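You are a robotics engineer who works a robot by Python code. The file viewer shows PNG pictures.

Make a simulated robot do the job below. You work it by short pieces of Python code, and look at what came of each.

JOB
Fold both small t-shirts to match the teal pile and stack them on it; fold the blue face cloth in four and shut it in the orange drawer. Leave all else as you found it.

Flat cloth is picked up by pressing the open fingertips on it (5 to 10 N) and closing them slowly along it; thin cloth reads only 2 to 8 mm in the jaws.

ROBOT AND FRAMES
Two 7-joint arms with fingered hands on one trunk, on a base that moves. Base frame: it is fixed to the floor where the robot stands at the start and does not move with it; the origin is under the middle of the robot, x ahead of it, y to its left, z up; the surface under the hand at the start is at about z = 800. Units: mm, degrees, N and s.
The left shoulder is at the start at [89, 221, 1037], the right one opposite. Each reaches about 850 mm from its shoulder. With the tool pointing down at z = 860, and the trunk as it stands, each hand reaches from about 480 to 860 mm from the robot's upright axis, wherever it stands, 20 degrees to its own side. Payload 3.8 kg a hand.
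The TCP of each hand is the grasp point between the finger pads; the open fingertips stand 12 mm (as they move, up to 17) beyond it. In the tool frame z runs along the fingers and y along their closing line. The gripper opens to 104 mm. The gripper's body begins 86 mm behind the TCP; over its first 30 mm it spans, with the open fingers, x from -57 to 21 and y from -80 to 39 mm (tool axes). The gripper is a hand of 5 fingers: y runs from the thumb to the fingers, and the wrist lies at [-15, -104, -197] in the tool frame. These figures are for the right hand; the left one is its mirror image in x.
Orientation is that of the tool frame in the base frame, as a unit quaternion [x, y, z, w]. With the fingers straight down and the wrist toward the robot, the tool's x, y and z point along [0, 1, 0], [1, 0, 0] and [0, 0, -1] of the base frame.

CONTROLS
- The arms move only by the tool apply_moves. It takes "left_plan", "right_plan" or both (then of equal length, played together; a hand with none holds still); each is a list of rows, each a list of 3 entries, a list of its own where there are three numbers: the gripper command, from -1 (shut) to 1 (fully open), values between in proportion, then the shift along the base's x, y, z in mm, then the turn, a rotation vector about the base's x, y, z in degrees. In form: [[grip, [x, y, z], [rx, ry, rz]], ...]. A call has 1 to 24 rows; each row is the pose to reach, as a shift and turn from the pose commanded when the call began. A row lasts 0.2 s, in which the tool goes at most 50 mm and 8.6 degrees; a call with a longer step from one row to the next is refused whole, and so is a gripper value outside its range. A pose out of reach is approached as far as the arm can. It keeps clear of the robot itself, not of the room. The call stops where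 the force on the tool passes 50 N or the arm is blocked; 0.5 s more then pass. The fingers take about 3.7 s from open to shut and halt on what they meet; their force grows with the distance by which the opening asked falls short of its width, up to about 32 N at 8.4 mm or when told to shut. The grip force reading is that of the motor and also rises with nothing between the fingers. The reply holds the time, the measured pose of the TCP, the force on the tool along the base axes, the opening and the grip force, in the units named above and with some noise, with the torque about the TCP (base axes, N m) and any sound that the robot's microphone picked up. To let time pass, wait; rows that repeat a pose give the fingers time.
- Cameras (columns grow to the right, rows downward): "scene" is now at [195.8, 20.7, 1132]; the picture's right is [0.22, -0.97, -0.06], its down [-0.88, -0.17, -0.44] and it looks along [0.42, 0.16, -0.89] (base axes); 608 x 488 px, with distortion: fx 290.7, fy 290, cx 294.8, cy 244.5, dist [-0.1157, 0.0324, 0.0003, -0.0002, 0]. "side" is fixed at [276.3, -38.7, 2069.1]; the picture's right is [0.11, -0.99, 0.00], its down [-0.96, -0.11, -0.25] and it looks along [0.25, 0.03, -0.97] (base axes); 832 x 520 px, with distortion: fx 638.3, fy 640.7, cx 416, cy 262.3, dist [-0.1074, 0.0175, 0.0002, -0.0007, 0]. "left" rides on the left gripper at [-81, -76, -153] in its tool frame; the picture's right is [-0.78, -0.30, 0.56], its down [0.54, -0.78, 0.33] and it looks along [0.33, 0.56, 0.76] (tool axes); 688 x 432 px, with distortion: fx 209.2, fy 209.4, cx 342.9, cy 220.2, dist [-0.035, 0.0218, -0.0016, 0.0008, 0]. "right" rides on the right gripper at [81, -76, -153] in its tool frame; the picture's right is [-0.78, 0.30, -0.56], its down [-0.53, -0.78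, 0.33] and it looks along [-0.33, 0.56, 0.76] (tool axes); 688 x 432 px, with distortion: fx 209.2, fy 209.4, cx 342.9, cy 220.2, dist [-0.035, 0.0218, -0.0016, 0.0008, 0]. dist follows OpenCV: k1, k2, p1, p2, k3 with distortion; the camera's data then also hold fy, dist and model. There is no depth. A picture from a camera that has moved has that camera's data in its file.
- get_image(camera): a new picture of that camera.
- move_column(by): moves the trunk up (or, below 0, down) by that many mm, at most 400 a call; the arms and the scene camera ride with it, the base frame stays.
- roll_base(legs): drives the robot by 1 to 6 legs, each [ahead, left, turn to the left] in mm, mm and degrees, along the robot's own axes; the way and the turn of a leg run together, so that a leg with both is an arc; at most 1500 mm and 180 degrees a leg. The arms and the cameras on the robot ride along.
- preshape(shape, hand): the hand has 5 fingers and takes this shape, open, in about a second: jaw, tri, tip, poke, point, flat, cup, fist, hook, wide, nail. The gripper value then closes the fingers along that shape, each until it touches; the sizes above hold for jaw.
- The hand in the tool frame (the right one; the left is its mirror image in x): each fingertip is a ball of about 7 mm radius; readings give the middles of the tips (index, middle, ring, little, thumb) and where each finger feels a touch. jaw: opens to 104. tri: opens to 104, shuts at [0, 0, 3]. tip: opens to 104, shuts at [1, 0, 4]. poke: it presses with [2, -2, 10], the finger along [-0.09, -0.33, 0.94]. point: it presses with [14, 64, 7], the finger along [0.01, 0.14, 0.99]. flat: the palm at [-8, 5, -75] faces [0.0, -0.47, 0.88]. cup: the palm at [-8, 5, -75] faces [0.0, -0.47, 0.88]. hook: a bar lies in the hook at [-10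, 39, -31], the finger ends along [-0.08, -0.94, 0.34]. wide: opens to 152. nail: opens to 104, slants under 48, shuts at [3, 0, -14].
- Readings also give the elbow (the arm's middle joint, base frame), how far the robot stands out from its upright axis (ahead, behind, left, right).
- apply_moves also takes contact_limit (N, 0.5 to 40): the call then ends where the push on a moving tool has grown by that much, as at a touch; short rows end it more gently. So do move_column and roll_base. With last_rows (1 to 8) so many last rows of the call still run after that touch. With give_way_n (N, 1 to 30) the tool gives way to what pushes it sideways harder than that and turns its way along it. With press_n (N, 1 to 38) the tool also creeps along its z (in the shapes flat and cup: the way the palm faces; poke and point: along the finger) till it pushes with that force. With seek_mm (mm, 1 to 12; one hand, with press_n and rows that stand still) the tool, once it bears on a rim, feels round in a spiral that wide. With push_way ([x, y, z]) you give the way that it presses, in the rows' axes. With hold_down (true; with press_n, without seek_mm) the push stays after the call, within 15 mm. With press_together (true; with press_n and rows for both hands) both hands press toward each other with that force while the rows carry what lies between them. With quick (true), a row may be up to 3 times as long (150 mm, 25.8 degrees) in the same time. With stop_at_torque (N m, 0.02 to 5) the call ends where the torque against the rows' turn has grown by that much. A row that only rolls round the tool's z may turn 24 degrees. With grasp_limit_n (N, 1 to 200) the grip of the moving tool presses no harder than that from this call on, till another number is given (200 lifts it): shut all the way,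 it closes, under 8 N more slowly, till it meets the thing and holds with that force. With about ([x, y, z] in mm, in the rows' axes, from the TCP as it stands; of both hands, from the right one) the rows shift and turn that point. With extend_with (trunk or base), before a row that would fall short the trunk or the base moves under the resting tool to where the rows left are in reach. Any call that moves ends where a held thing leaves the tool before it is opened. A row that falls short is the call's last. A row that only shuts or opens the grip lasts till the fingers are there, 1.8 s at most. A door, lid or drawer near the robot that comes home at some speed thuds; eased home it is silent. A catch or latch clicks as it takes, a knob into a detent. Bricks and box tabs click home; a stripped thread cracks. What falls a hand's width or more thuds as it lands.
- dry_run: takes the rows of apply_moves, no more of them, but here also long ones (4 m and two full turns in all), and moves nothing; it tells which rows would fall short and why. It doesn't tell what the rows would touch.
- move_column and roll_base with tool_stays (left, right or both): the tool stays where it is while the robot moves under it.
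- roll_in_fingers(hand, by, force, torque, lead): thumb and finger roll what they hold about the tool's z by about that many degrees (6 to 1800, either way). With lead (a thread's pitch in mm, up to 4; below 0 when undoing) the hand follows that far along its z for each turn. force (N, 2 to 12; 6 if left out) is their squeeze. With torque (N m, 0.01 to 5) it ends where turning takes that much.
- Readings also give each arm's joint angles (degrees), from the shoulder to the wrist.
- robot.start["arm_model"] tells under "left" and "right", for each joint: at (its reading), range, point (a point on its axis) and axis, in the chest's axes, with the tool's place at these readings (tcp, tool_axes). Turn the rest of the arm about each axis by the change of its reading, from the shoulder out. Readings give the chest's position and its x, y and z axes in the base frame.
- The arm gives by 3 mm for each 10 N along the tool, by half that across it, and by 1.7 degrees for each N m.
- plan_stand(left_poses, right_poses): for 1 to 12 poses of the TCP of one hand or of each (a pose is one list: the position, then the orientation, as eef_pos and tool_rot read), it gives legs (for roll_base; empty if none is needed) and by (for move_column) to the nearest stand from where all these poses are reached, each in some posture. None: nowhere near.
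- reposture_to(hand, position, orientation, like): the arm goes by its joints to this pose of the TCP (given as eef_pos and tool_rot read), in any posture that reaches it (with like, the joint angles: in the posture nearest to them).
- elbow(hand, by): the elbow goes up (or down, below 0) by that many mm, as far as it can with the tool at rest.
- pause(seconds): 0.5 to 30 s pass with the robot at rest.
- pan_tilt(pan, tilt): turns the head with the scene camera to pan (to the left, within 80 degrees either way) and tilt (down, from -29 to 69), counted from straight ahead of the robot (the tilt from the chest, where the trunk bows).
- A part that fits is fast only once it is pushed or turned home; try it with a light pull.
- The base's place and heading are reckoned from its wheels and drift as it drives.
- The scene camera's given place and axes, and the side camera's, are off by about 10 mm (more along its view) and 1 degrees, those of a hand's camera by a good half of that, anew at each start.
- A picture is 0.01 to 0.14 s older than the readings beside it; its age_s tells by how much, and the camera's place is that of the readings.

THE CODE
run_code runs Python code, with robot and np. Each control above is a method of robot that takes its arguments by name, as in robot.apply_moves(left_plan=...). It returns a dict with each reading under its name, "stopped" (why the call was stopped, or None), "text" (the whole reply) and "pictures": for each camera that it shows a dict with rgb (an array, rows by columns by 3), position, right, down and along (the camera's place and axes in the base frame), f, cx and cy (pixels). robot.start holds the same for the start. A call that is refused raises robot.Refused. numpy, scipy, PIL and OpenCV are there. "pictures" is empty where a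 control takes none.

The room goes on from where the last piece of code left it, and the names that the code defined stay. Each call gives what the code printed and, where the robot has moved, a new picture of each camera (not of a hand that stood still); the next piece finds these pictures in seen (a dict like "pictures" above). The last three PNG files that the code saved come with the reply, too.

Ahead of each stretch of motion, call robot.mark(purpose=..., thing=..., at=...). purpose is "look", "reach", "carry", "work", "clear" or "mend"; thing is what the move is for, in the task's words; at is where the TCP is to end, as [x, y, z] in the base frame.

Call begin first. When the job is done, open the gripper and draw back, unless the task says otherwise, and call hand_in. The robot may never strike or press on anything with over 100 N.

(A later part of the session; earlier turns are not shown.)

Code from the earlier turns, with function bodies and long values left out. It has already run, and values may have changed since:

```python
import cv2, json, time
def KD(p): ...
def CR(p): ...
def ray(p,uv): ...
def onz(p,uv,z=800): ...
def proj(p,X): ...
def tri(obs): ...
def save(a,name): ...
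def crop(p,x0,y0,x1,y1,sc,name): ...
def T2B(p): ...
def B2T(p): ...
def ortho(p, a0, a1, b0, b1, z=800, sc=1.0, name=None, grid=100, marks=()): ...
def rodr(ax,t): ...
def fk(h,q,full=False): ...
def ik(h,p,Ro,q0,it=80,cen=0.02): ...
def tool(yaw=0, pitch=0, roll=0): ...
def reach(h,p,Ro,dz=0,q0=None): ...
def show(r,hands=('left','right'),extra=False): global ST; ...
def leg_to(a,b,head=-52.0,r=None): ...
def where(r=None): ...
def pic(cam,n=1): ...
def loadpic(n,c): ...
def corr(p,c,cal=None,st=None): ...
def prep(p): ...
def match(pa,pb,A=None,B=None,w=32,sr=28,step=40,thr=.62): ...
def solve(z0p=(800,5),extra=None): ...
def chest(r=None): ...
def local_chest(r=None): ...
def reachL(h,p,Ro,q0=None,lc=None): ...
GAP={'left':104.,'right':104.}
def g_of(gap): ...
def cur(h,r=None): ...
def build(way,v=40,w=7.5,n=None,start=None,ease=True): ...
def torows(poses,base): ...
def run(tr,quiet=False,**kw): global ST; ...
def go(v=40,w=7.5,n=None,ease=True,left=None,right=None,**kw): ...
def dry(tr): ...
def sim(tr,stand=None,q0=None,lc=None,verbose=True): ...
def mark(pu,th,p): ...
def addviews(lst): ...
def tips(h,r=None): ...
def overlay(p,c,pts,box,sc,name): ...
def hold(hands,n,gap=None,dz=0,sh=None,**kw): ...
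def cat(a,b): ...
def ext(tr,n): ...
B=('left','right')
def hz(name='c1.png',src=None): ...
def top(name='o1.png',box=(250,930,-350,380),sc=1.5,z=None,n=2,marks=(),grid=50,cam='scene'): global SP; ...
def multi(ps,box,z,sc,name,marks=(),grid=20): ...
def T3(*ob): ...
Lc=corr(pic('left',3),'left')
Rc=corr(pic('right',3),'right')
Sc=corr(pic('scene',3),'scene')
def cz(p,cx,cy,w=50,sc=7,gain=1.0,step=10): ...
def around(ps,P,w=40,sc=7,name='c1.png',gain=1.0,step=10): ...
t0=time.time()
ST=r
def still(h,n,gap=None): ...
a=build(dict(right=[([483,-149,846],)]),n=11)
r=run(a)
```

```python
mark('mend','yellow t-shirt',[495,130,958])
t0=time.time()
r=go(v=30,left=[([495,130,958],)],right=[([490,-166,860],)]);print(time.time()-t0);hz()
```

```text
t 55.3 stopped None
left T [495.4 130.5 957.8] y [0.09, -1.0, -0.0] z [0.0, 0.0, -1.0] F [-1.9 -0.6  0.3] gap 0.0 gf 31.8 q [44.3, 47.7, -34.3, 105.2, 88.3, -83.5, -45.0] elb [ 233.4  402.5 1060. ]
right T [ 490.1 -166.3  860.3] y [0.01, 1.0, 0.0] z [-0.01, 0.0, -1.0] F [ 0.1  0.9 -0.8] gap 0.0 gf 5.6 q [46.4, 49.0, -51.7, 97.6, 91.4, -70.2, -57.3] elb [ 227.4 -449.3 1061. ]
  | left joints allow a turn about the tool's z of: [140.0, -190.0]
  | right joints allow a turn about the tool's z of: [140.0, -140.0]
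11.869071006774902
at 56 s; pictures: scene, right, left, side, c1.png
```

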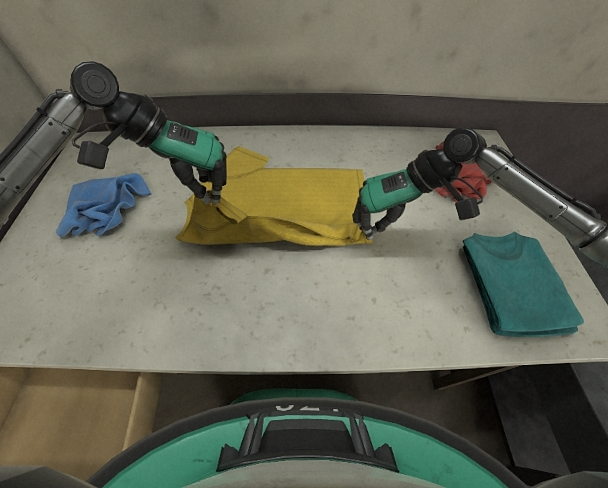

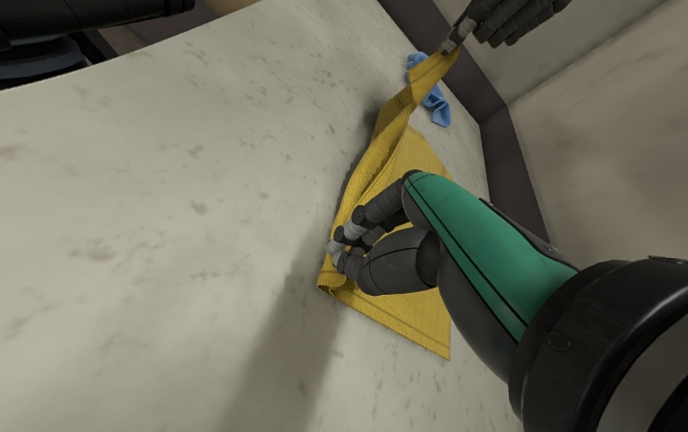

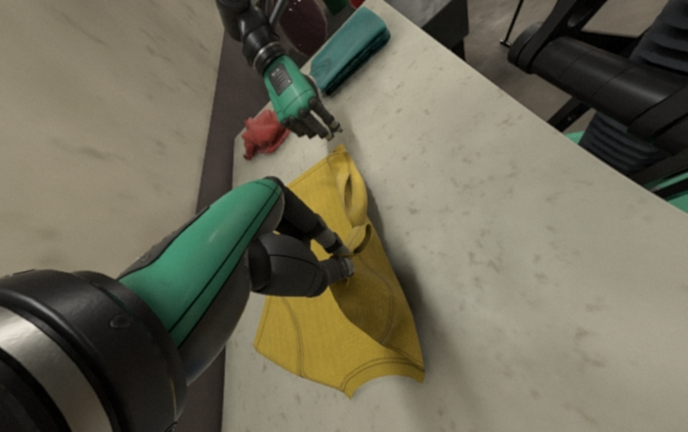

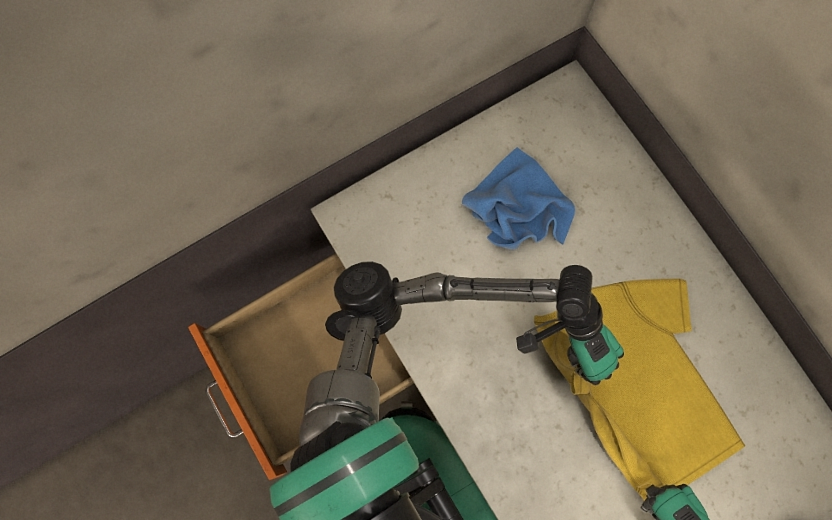

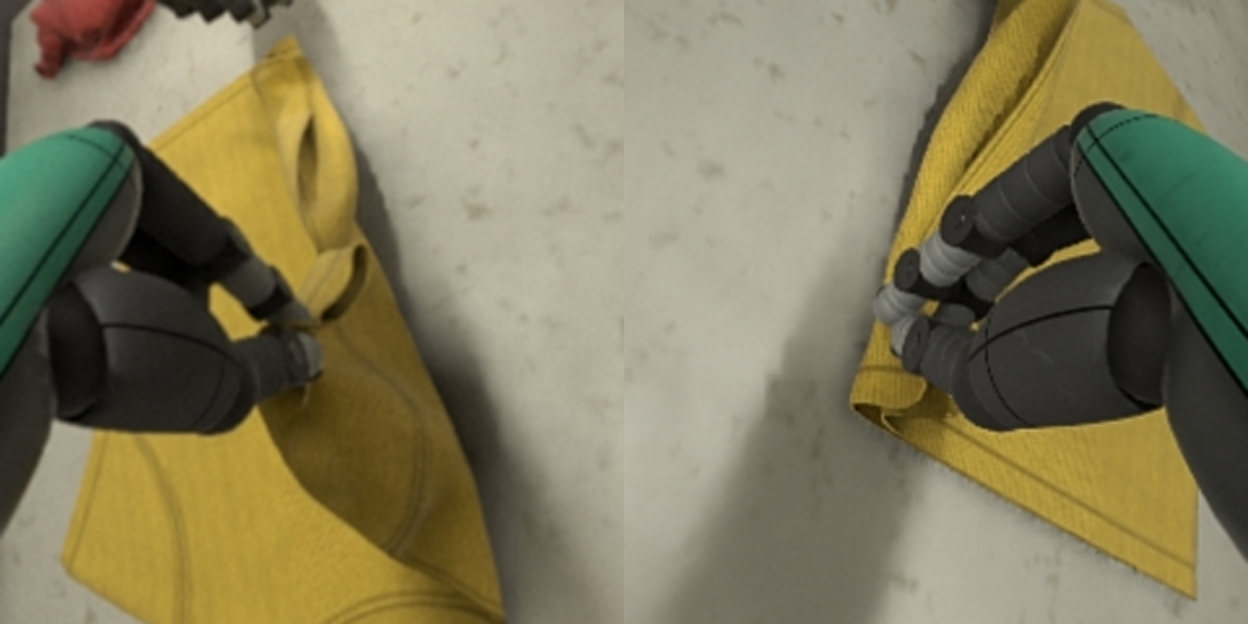

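```python
Lc=corr(pic('left',2),'left');Rc=corr(pic('right',2),'right');Sc=corr(pic('scene',3),'scene');Sd=corr(pic('side',2),'side')
save(np.vstack([ortho(p,430,640,-230,290,z=808,sc=2.2,grid=50) for p in(Sc,Lc,Sd)]),'o1.png')
around([Rc,Lc,Sc],[510,-165,815],w=35)
```

```text
at 56 s; pictures: o1.png, c1.png
```

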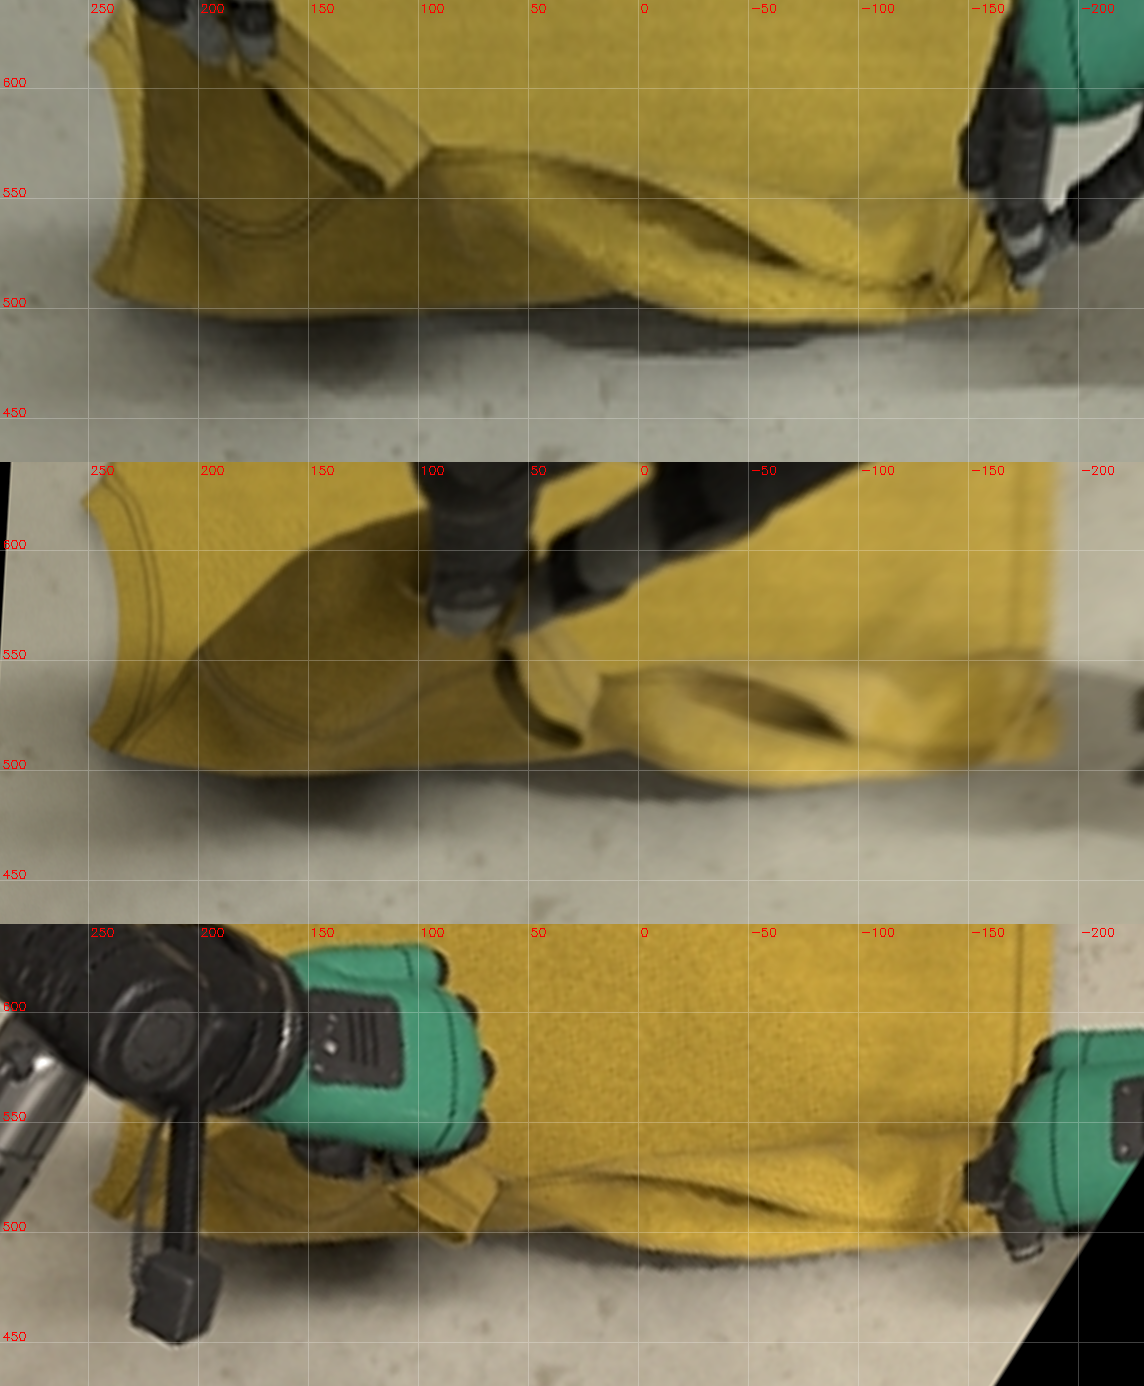

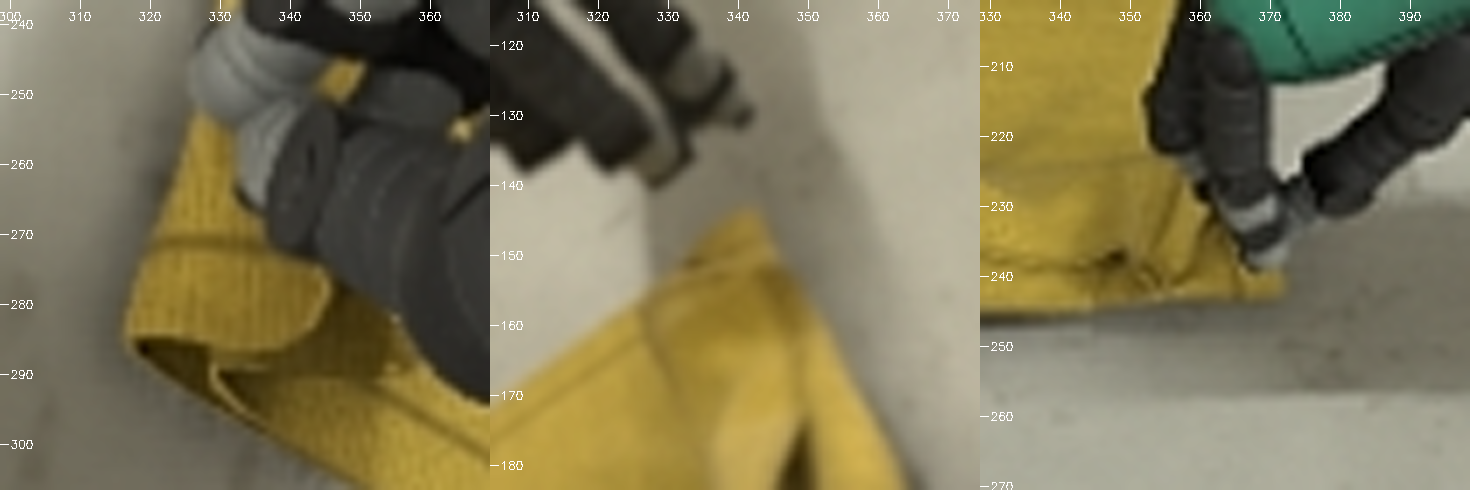

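```python
mark('mend','yellow t-shirt',[505,-136,819])
t0=time.time()
r=robot.preshape(shape='jaw',hand='right');ST=r;GAP['right']=104
a=build(dict(right=[([505,-136,848],)]),n=12);a['right']=[(p,Q,24) for p,Q,g in a['right']]
r=run(a);print(time.time()-t0,r['right_fingertips'])
Rd=corr(pic('right',3),'right');Sc=corr(pic('scene',2),'scene')
around([Rd,Sc],[505,-140,815],w=45)
```

```text
t 59.5 stopped None
right T [ 505.4 -135.5  847.9] y [0.01, 1.0, 0.0] z [-0.01, 0.0, -1.0] F [-0.2  0.9 -0.7] gap 23.8 gf 0.1 q [48.2, 42.6, -53.8, 92.7, 88.1, -69.7, -56.3] elb [ 247.2 -424.2 1049.9]
  | right joints allow a turn about the tool's z of: [140.0, -130.0]
16.702569007873535 [[5.6, 19.0, 3.8], [-10.5, 18.7, 3.9], [-26.5, 19.3, -0.1], [-42.7, 21.3, -12.3], [-0.1, -19.6, 3.5]]
at 60 s; pictures: scene, right, side, c1.png
```

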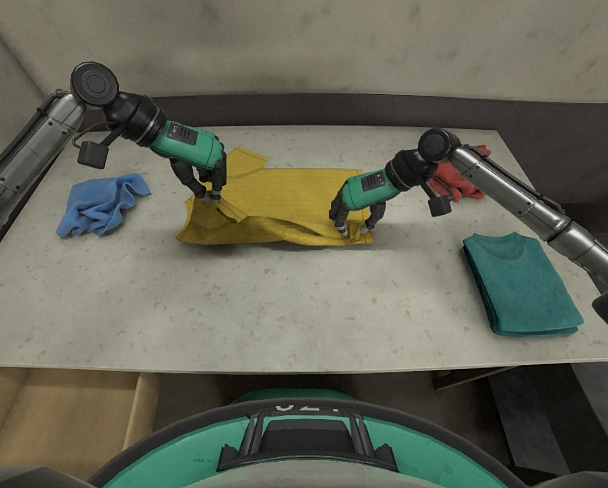

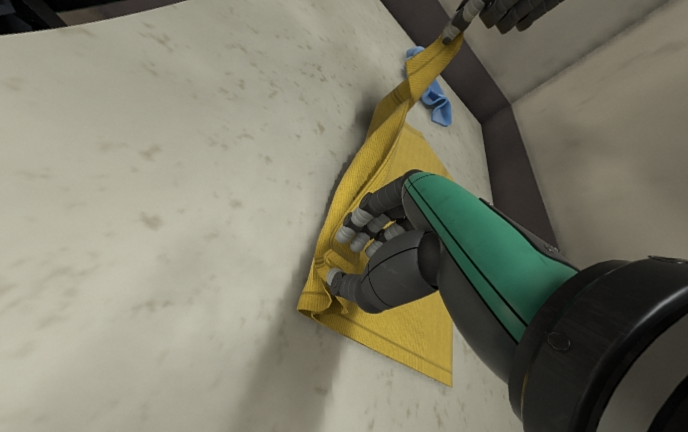

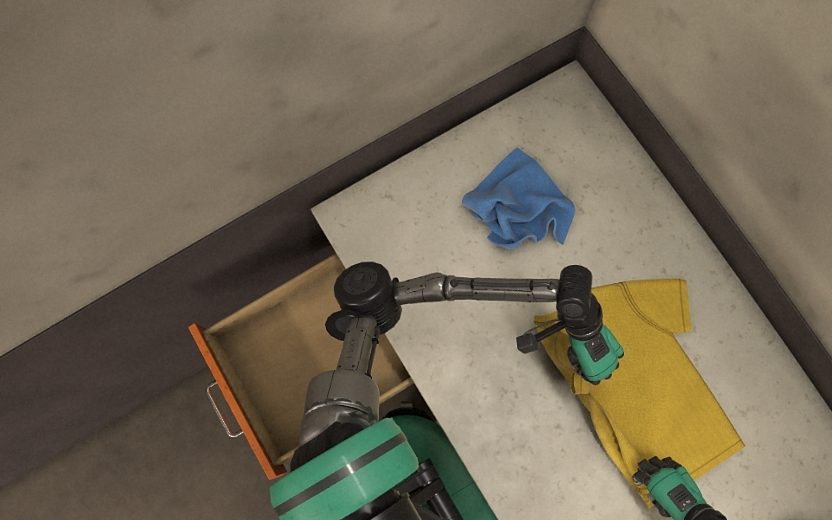

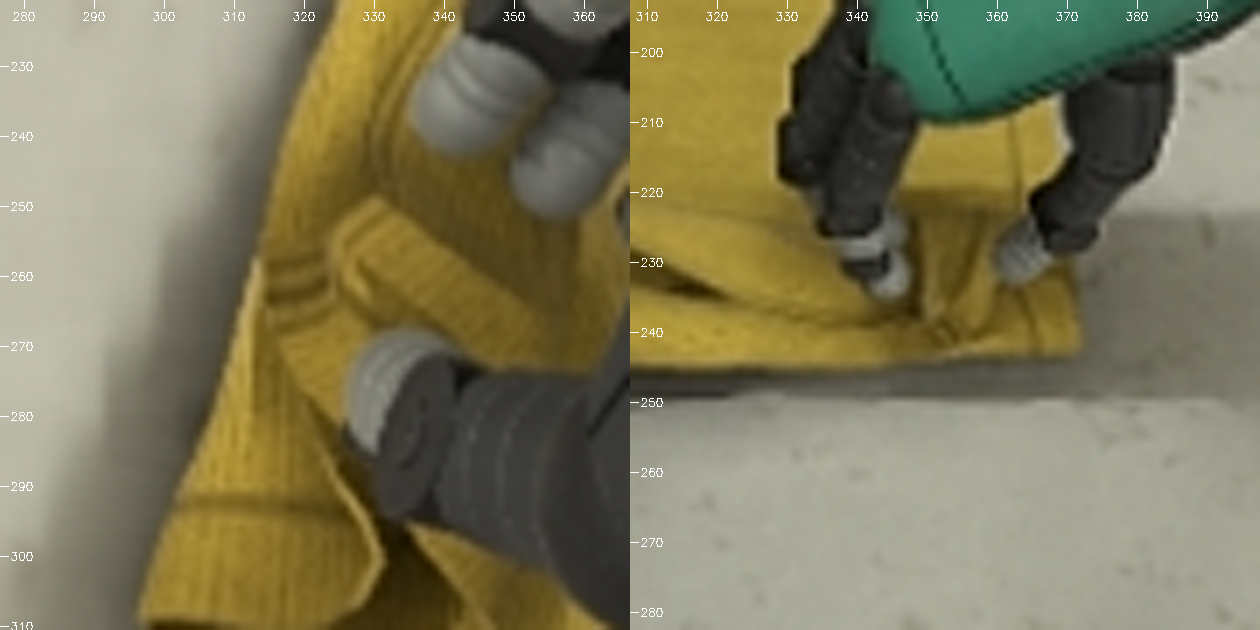

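```python
P1,e1=T3((Rd,[327,254]),(Sc,[350.3,238]));P2,e2=T3((Rd,[315,265]),(Sc,[354,242]));print(P1,e1,P2,e2)
tg=np.array([P1[0]+2,(P1[1]+P2[1])/2+2,max(817,min(P1[2]-3,822))]);print(tg)
t0=time.time()
a=build(dict(right=[(tg,)]),n=3);a['right']+=[(tg,tool(90),0)]
r=run(a);print(time.time()-t0,r['right_fingertips'])
```

```text
[ 499.4 -131.4  826.2] [0.4, 0.4] [ 497.7 -141.3  813.2] [0.0, 0.0]
[ 501.4 -134.4  822. ]
t 60.8 stopped None
right T [ 501.5 -134.7  822.3] y [-0.0, 1.0, -0.0] z [0.0, -0.0, -1.0] F [ 0.1  1.2 -0.4] gap 8.7 gf 0.1 q [46.2, 41.9, -54.8, 91.3, 86.5, -67.5, -58.5] elb [ 243.3 -421.2 1042. ]
  | right joints allow a turn about the tool's z of: [150.0, -130.0]
5.352532625198364 [[5.8, 9.6, 3.5], [-10.7, 11.1, 3.9], [-27.4, 10.1, 1.1], [-43.0, 13.8, -11.8], [-0.4, -12.9, 2.9]]
at 61 s; pictures: scene, right, side
```

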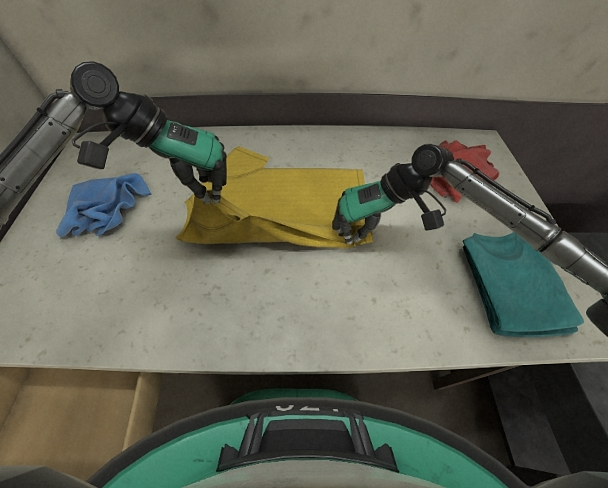

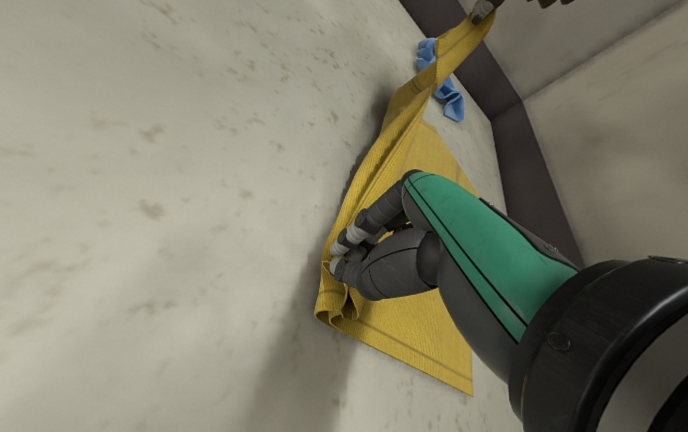

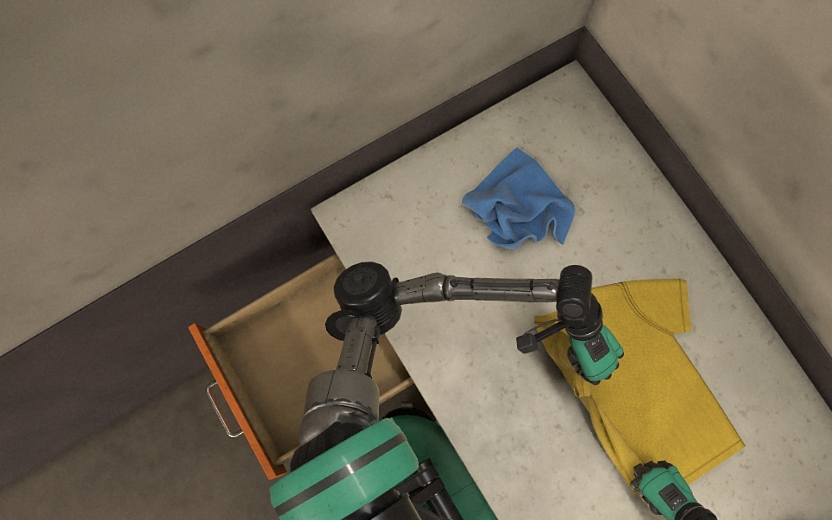

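```python
def grip(**g):
    global ST
    kw={k:v for k,v in g.items() if k not in B}
    r=robot.apply_moves(**{h+'_plan':[[g_of(v),[0,0,0],[0,0,0]]] for h,v in g.items() if h in B},**kw);ST=r
    GAP.update({h:v for h,v in g.items() if h in B});show(r,hands=[h for h in g if h in B]);return r
t0=time.time();r=grip(right=0);print(time.time()-t0,r['right_fingertips']);hz()
```

```text
t 62.7 stopped None
right T [ 500.8 -134.7  822.1] y [-0.0, 1.0, -0.0] z [0.0, -0.0, -1.0] F [ 0.1  0.9 -0.2] gap 0.0 gf 32.6 q [46.1, 41.9, -54.8, 91.5, 86.5, -67.5, -58.5] elb [ 242.7 -421.9 1041.9]
  | left_mean force: [-1.86, 0.9, 0.12]
  | right_mean force: [0.79, 0.48, -0.24]
  | right joints allow a turn about the tool's z of: [150.0, -130.0]
10.702203035354614 [[6.5, -0.8, 3.2], [-13.8, 4.5, 5.1], [-27.8, 0.0, 0.3], [-43.2, 1.7, -12.2], [-2.2, 1.6, -0.3]]
at 63 s; pictures: scene, side, c1.png
```

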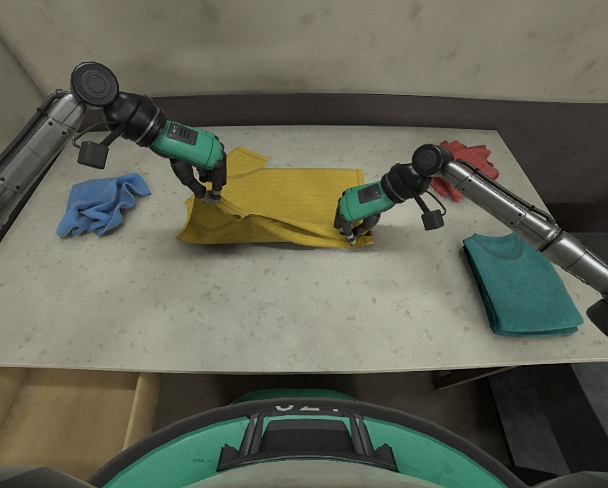

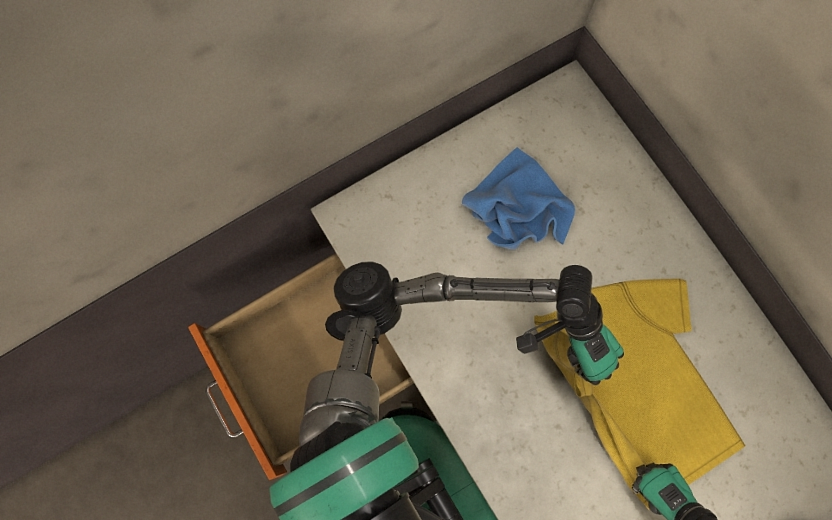

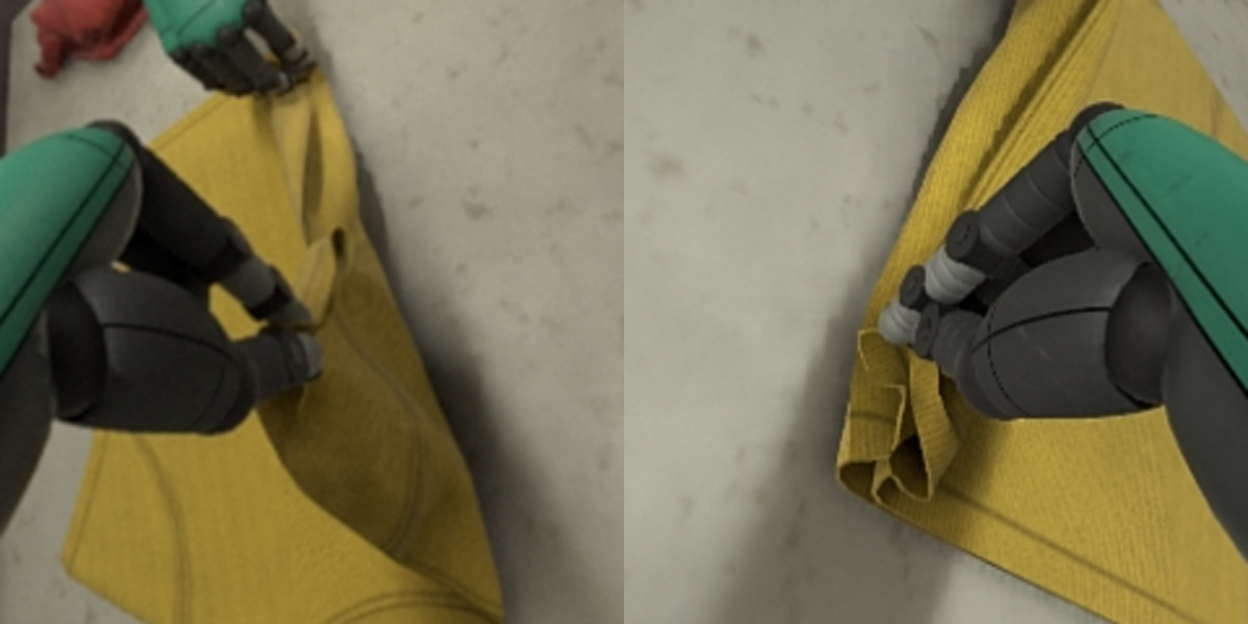

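```python
mark('mend','yellow t-shirt',[455,114,935])
t0=time.time()
r=go(v=25,left=[([485,118,955],),([455,114,935],)],right=[([492,-152,852],),([468,-163,850],)]);print(time.time()-t0);hz()
Sc=corr(pic('scene',2),'scene');Lc=corr(pic('left',2),'left')
save(np.vstack([ortho(p,430,640,-230,290,z=808,sc=2.2,grid=50) for p in(Sc,Lc)]),'o1.png')
```

```text
t 64.0 stopped None
left T [454.6 113.7 935.4] y [0.09, -1.0, 0.0] z [0.0, -0.0, -1.0] F [-1.6 -0.6  0.5] gap 0.0 gf 31.9 q [37.0, 51.2, -34.1, 114.4, 86.4, -78.3, -41.5] elb [ 206.1  414.9 1053. ]
right T [ 468.5 -162.5  849.5] y [-0.0, 1.0, -0.01] z [0.0, -0.01, -1.0] F [ 0.1  0.8 -1. ] gap 0.0 gf 20.2 q [42.9, 51.0, -51.5, 102.3, 89.3, -68.1, -56.0] elb [ 214.3 -456.5 1058. ]
  | left joints allow a turn about the tool's z of: [150.0, -110.0]
  | right joints allow a turn about the tool's z of: [140.0, -140.0]
10.93492841720581
at 65 s; pictures: scene, right, left, side, c1.png, o1.png
```

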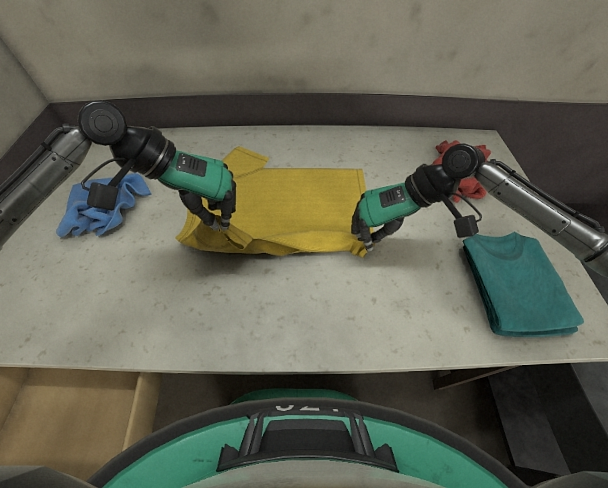

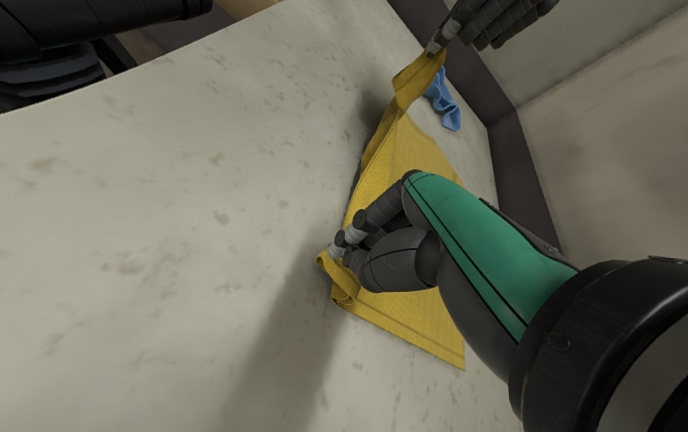

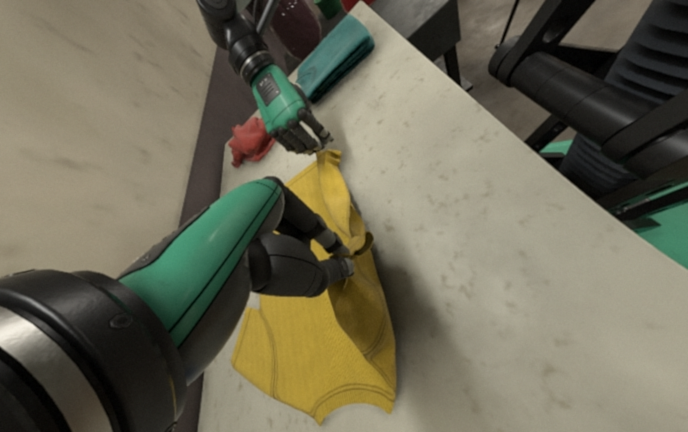

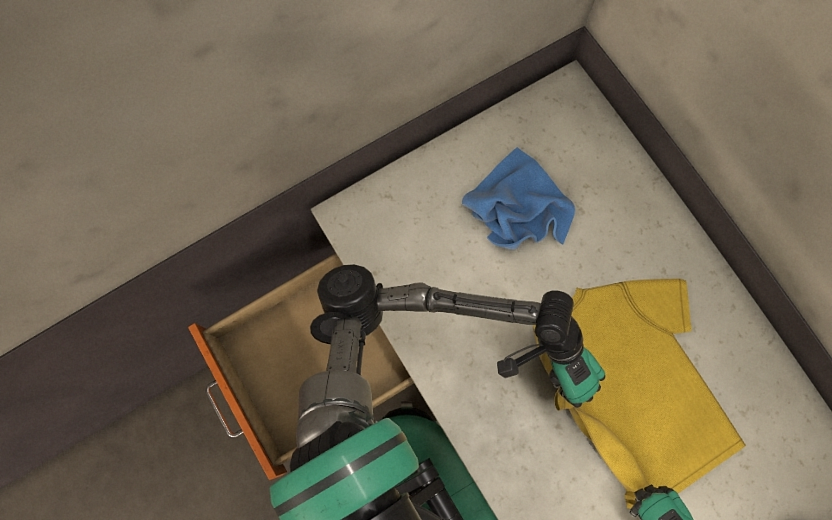

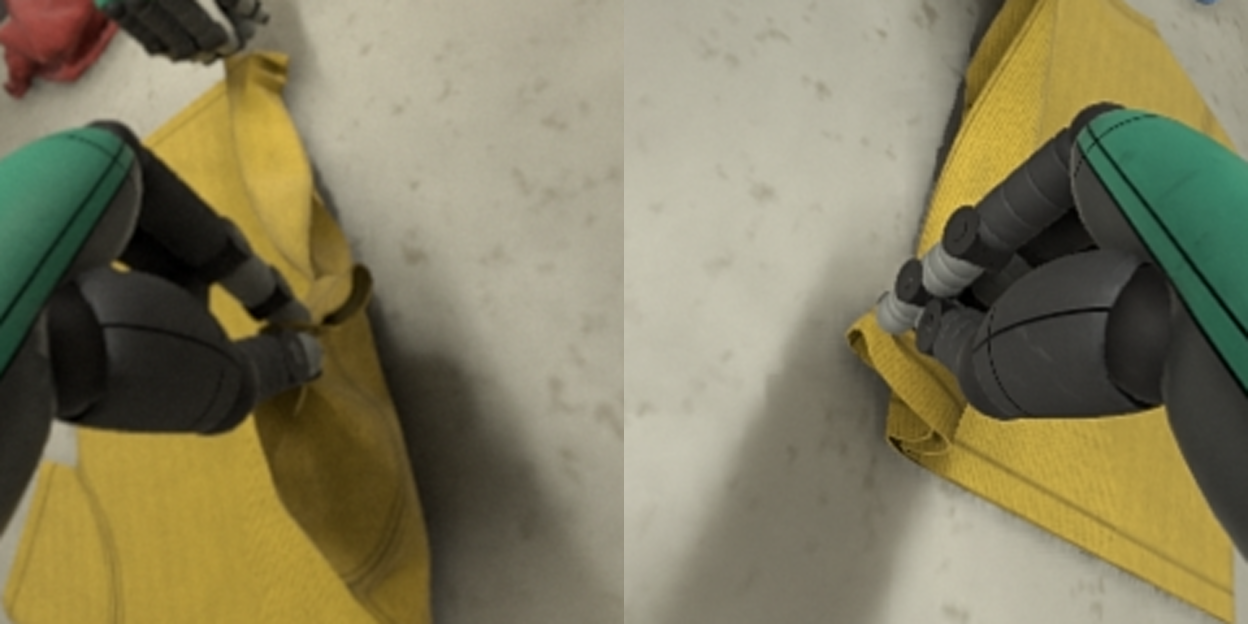

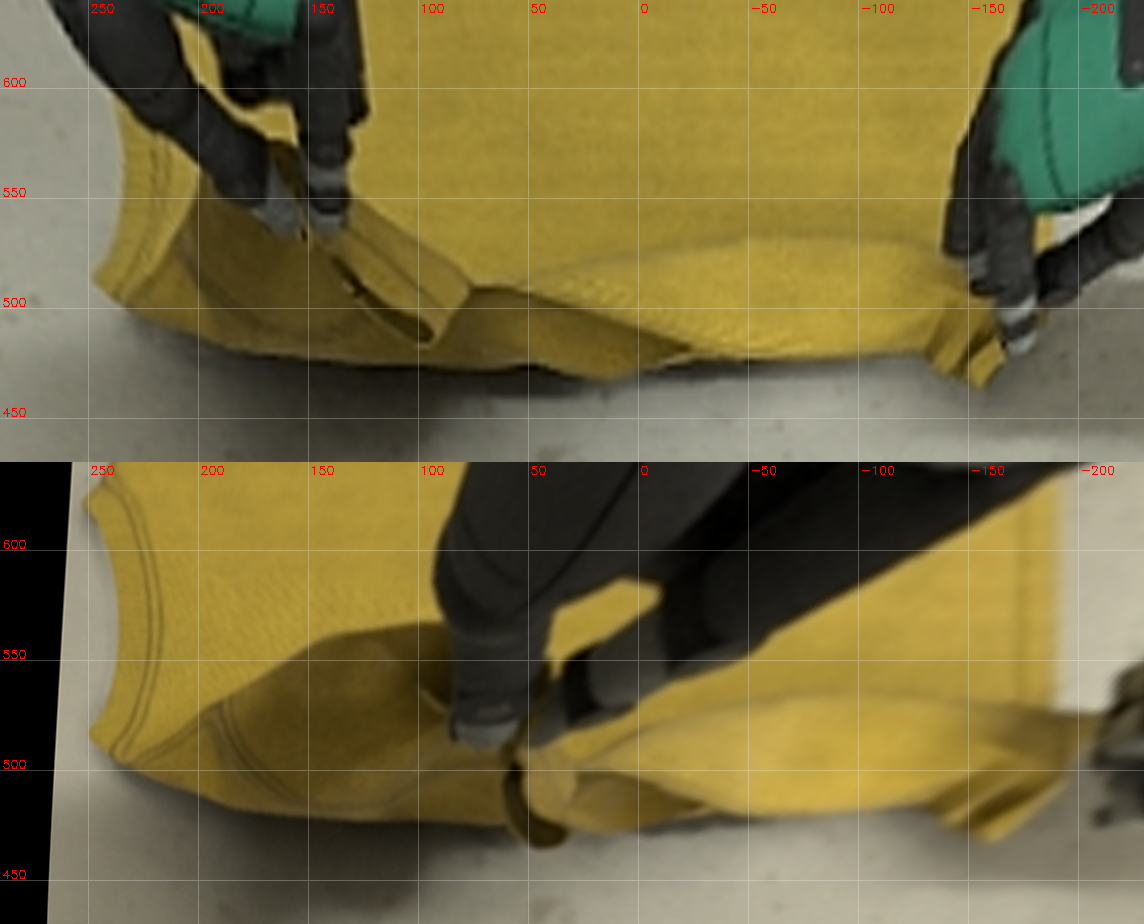

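```python
mark('mend','yellow t-shirt',[338,120,825])
t0=time.time()
tr=build(dict(left=[([395,118,885],tool(-72)),([338,120,825],tool(-58))],right=[([444,-168,838],),([424,-172,819],)]),v=30);sim(tr)
r=run(tr);print(time.time()-t0);hz()
Sc=corr(pic('scene',2),'scene');Rc=corr(pic('right',2),'right')
save(np.vstack([ortho(p,300,560,-230,290,z=806,sc=2.2,grid=50) for p in(Sc,Rc)]),'o1.png')
```

```text
left bad [] of 7 elbow min 1075 margin 7 q [ 11.  75. -45. 137.  50. -40.   1.]
right bad [] of 7 elbow min 1058 margin 35 q [ 36.  57. -52. 109.  88. -62. -57.]
t 67.0 stopped None
left T [338.2 119.4 824.7] y [0.53, -0.85, -0.0] z [0.0, 0.0, -1.0] F [-0.9 -0.5  0.1] gap 0.0 gf 32.2 q [-1.2, 70.3, -31.8, 137.3, 50.6, -44.6, -3.8] elb [  95.6  468.6 1089.9]
right T [ 423.6 -172.5  819.3] y [-0.0, 1.0, -0.01] z [0.0, -0.01, -1.0] F [-0.1  0.7 -1. ] gap 0.0 gf 29.3 q [35.2, 57.2, -51.7, 109.2, 88.2, -61.8, -56.7] elb [ 180.5 -477.3 1062. ]
  | left joints allow a turn about the tool's z of: [230.0, -30.0]
  | right joints allow a turn about the tool's z of: [170.0, -150.0]
13.261519193649292
at 67 s; pictures: scene, right, left, side, c1.png, o1.png
```

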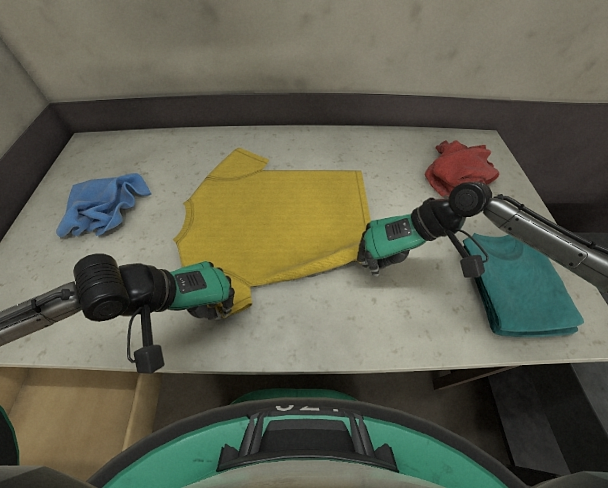

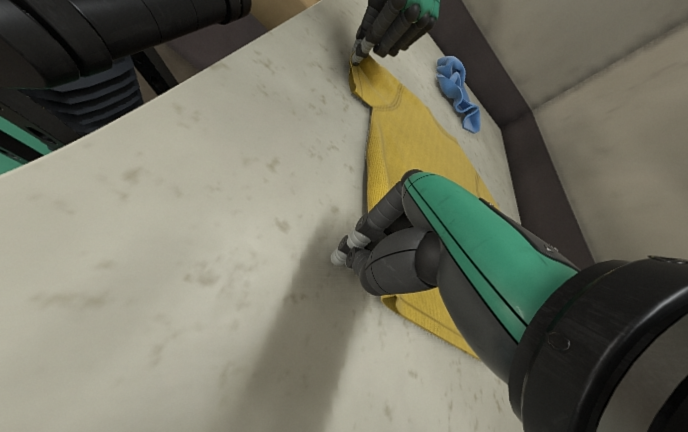

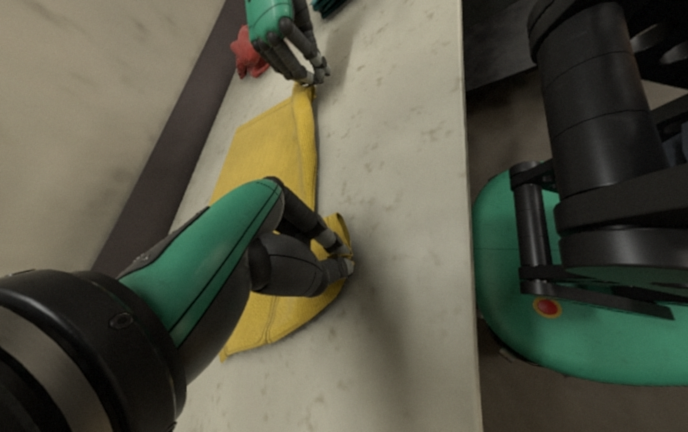

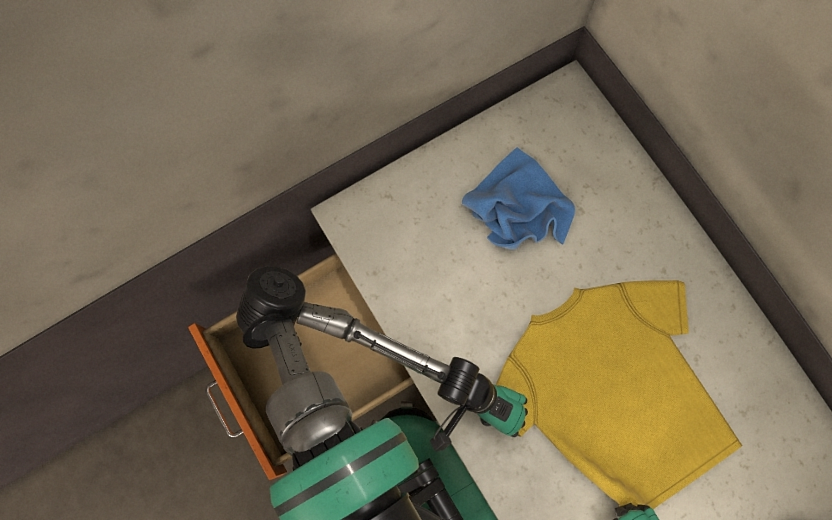

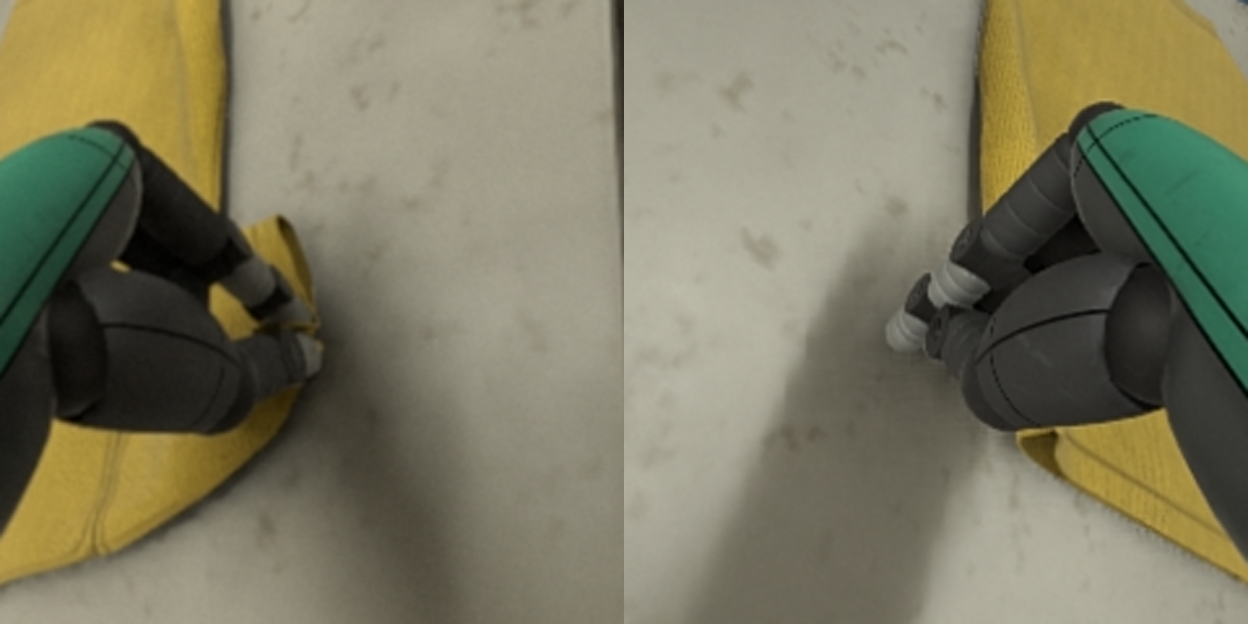

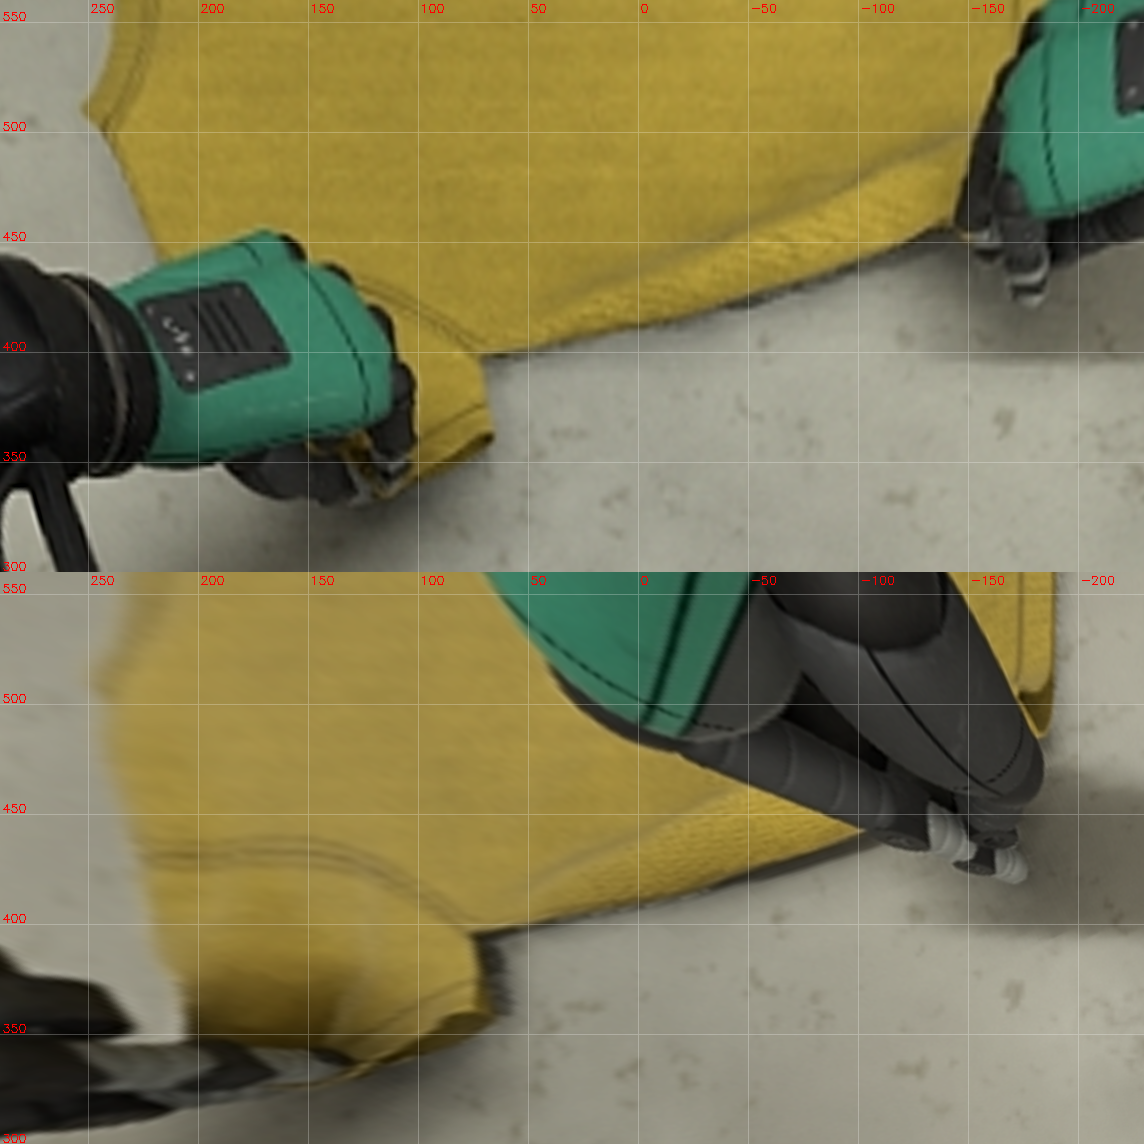

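```python
mark('mend','yellow t-shirt',[440,-160,860])
t0=time.time()
a=build(dict(right=[([428,-166,845],),([440,-160,860],)]),n=7);a['right']=[(p,Q,34) for p,Q,g in a['right']]
r=run(a);print(time.time()-t0,r['right_fingertips'])
Sc=corr(pic('scene',3),'scene');Rc=corr(pic('right',3),'right');Lc=corr(pic('left',2),'left')
around([Rc,Sc,Lc],[465,-160,812],w=45,sc=6)
multi([Rc,Sc],(400,540,-210,-60),810,4,'c2.png')
```

```text
t 68.9 stopped None
right T [ 439.8 -159.9  860.6] y [-0.0, 1.0, -0.0] z [0.0, -0.0, -1.0] F [ 0.2  0.9 -0.9] gap 32.5 gf 0.0 q [41.4, 55.6, -51.6, 110.0, 89.5, -66.2, -52.2] elb [ 199.8 -472.1 1068.1]
  | right joints allow a turn about the tool's z of: [130.0, -150.0]
9.097131967544556 [[6.3, 23.7, 3.8], [-12.8, 23.8, 4.2], [-27.4, 25.5, -0.1], [-41.7, 25.5, -12.1], [0.1, -25.5, 2.6]]
at 69 s; pictures: scene, right, side, c1.png, c2.png
```

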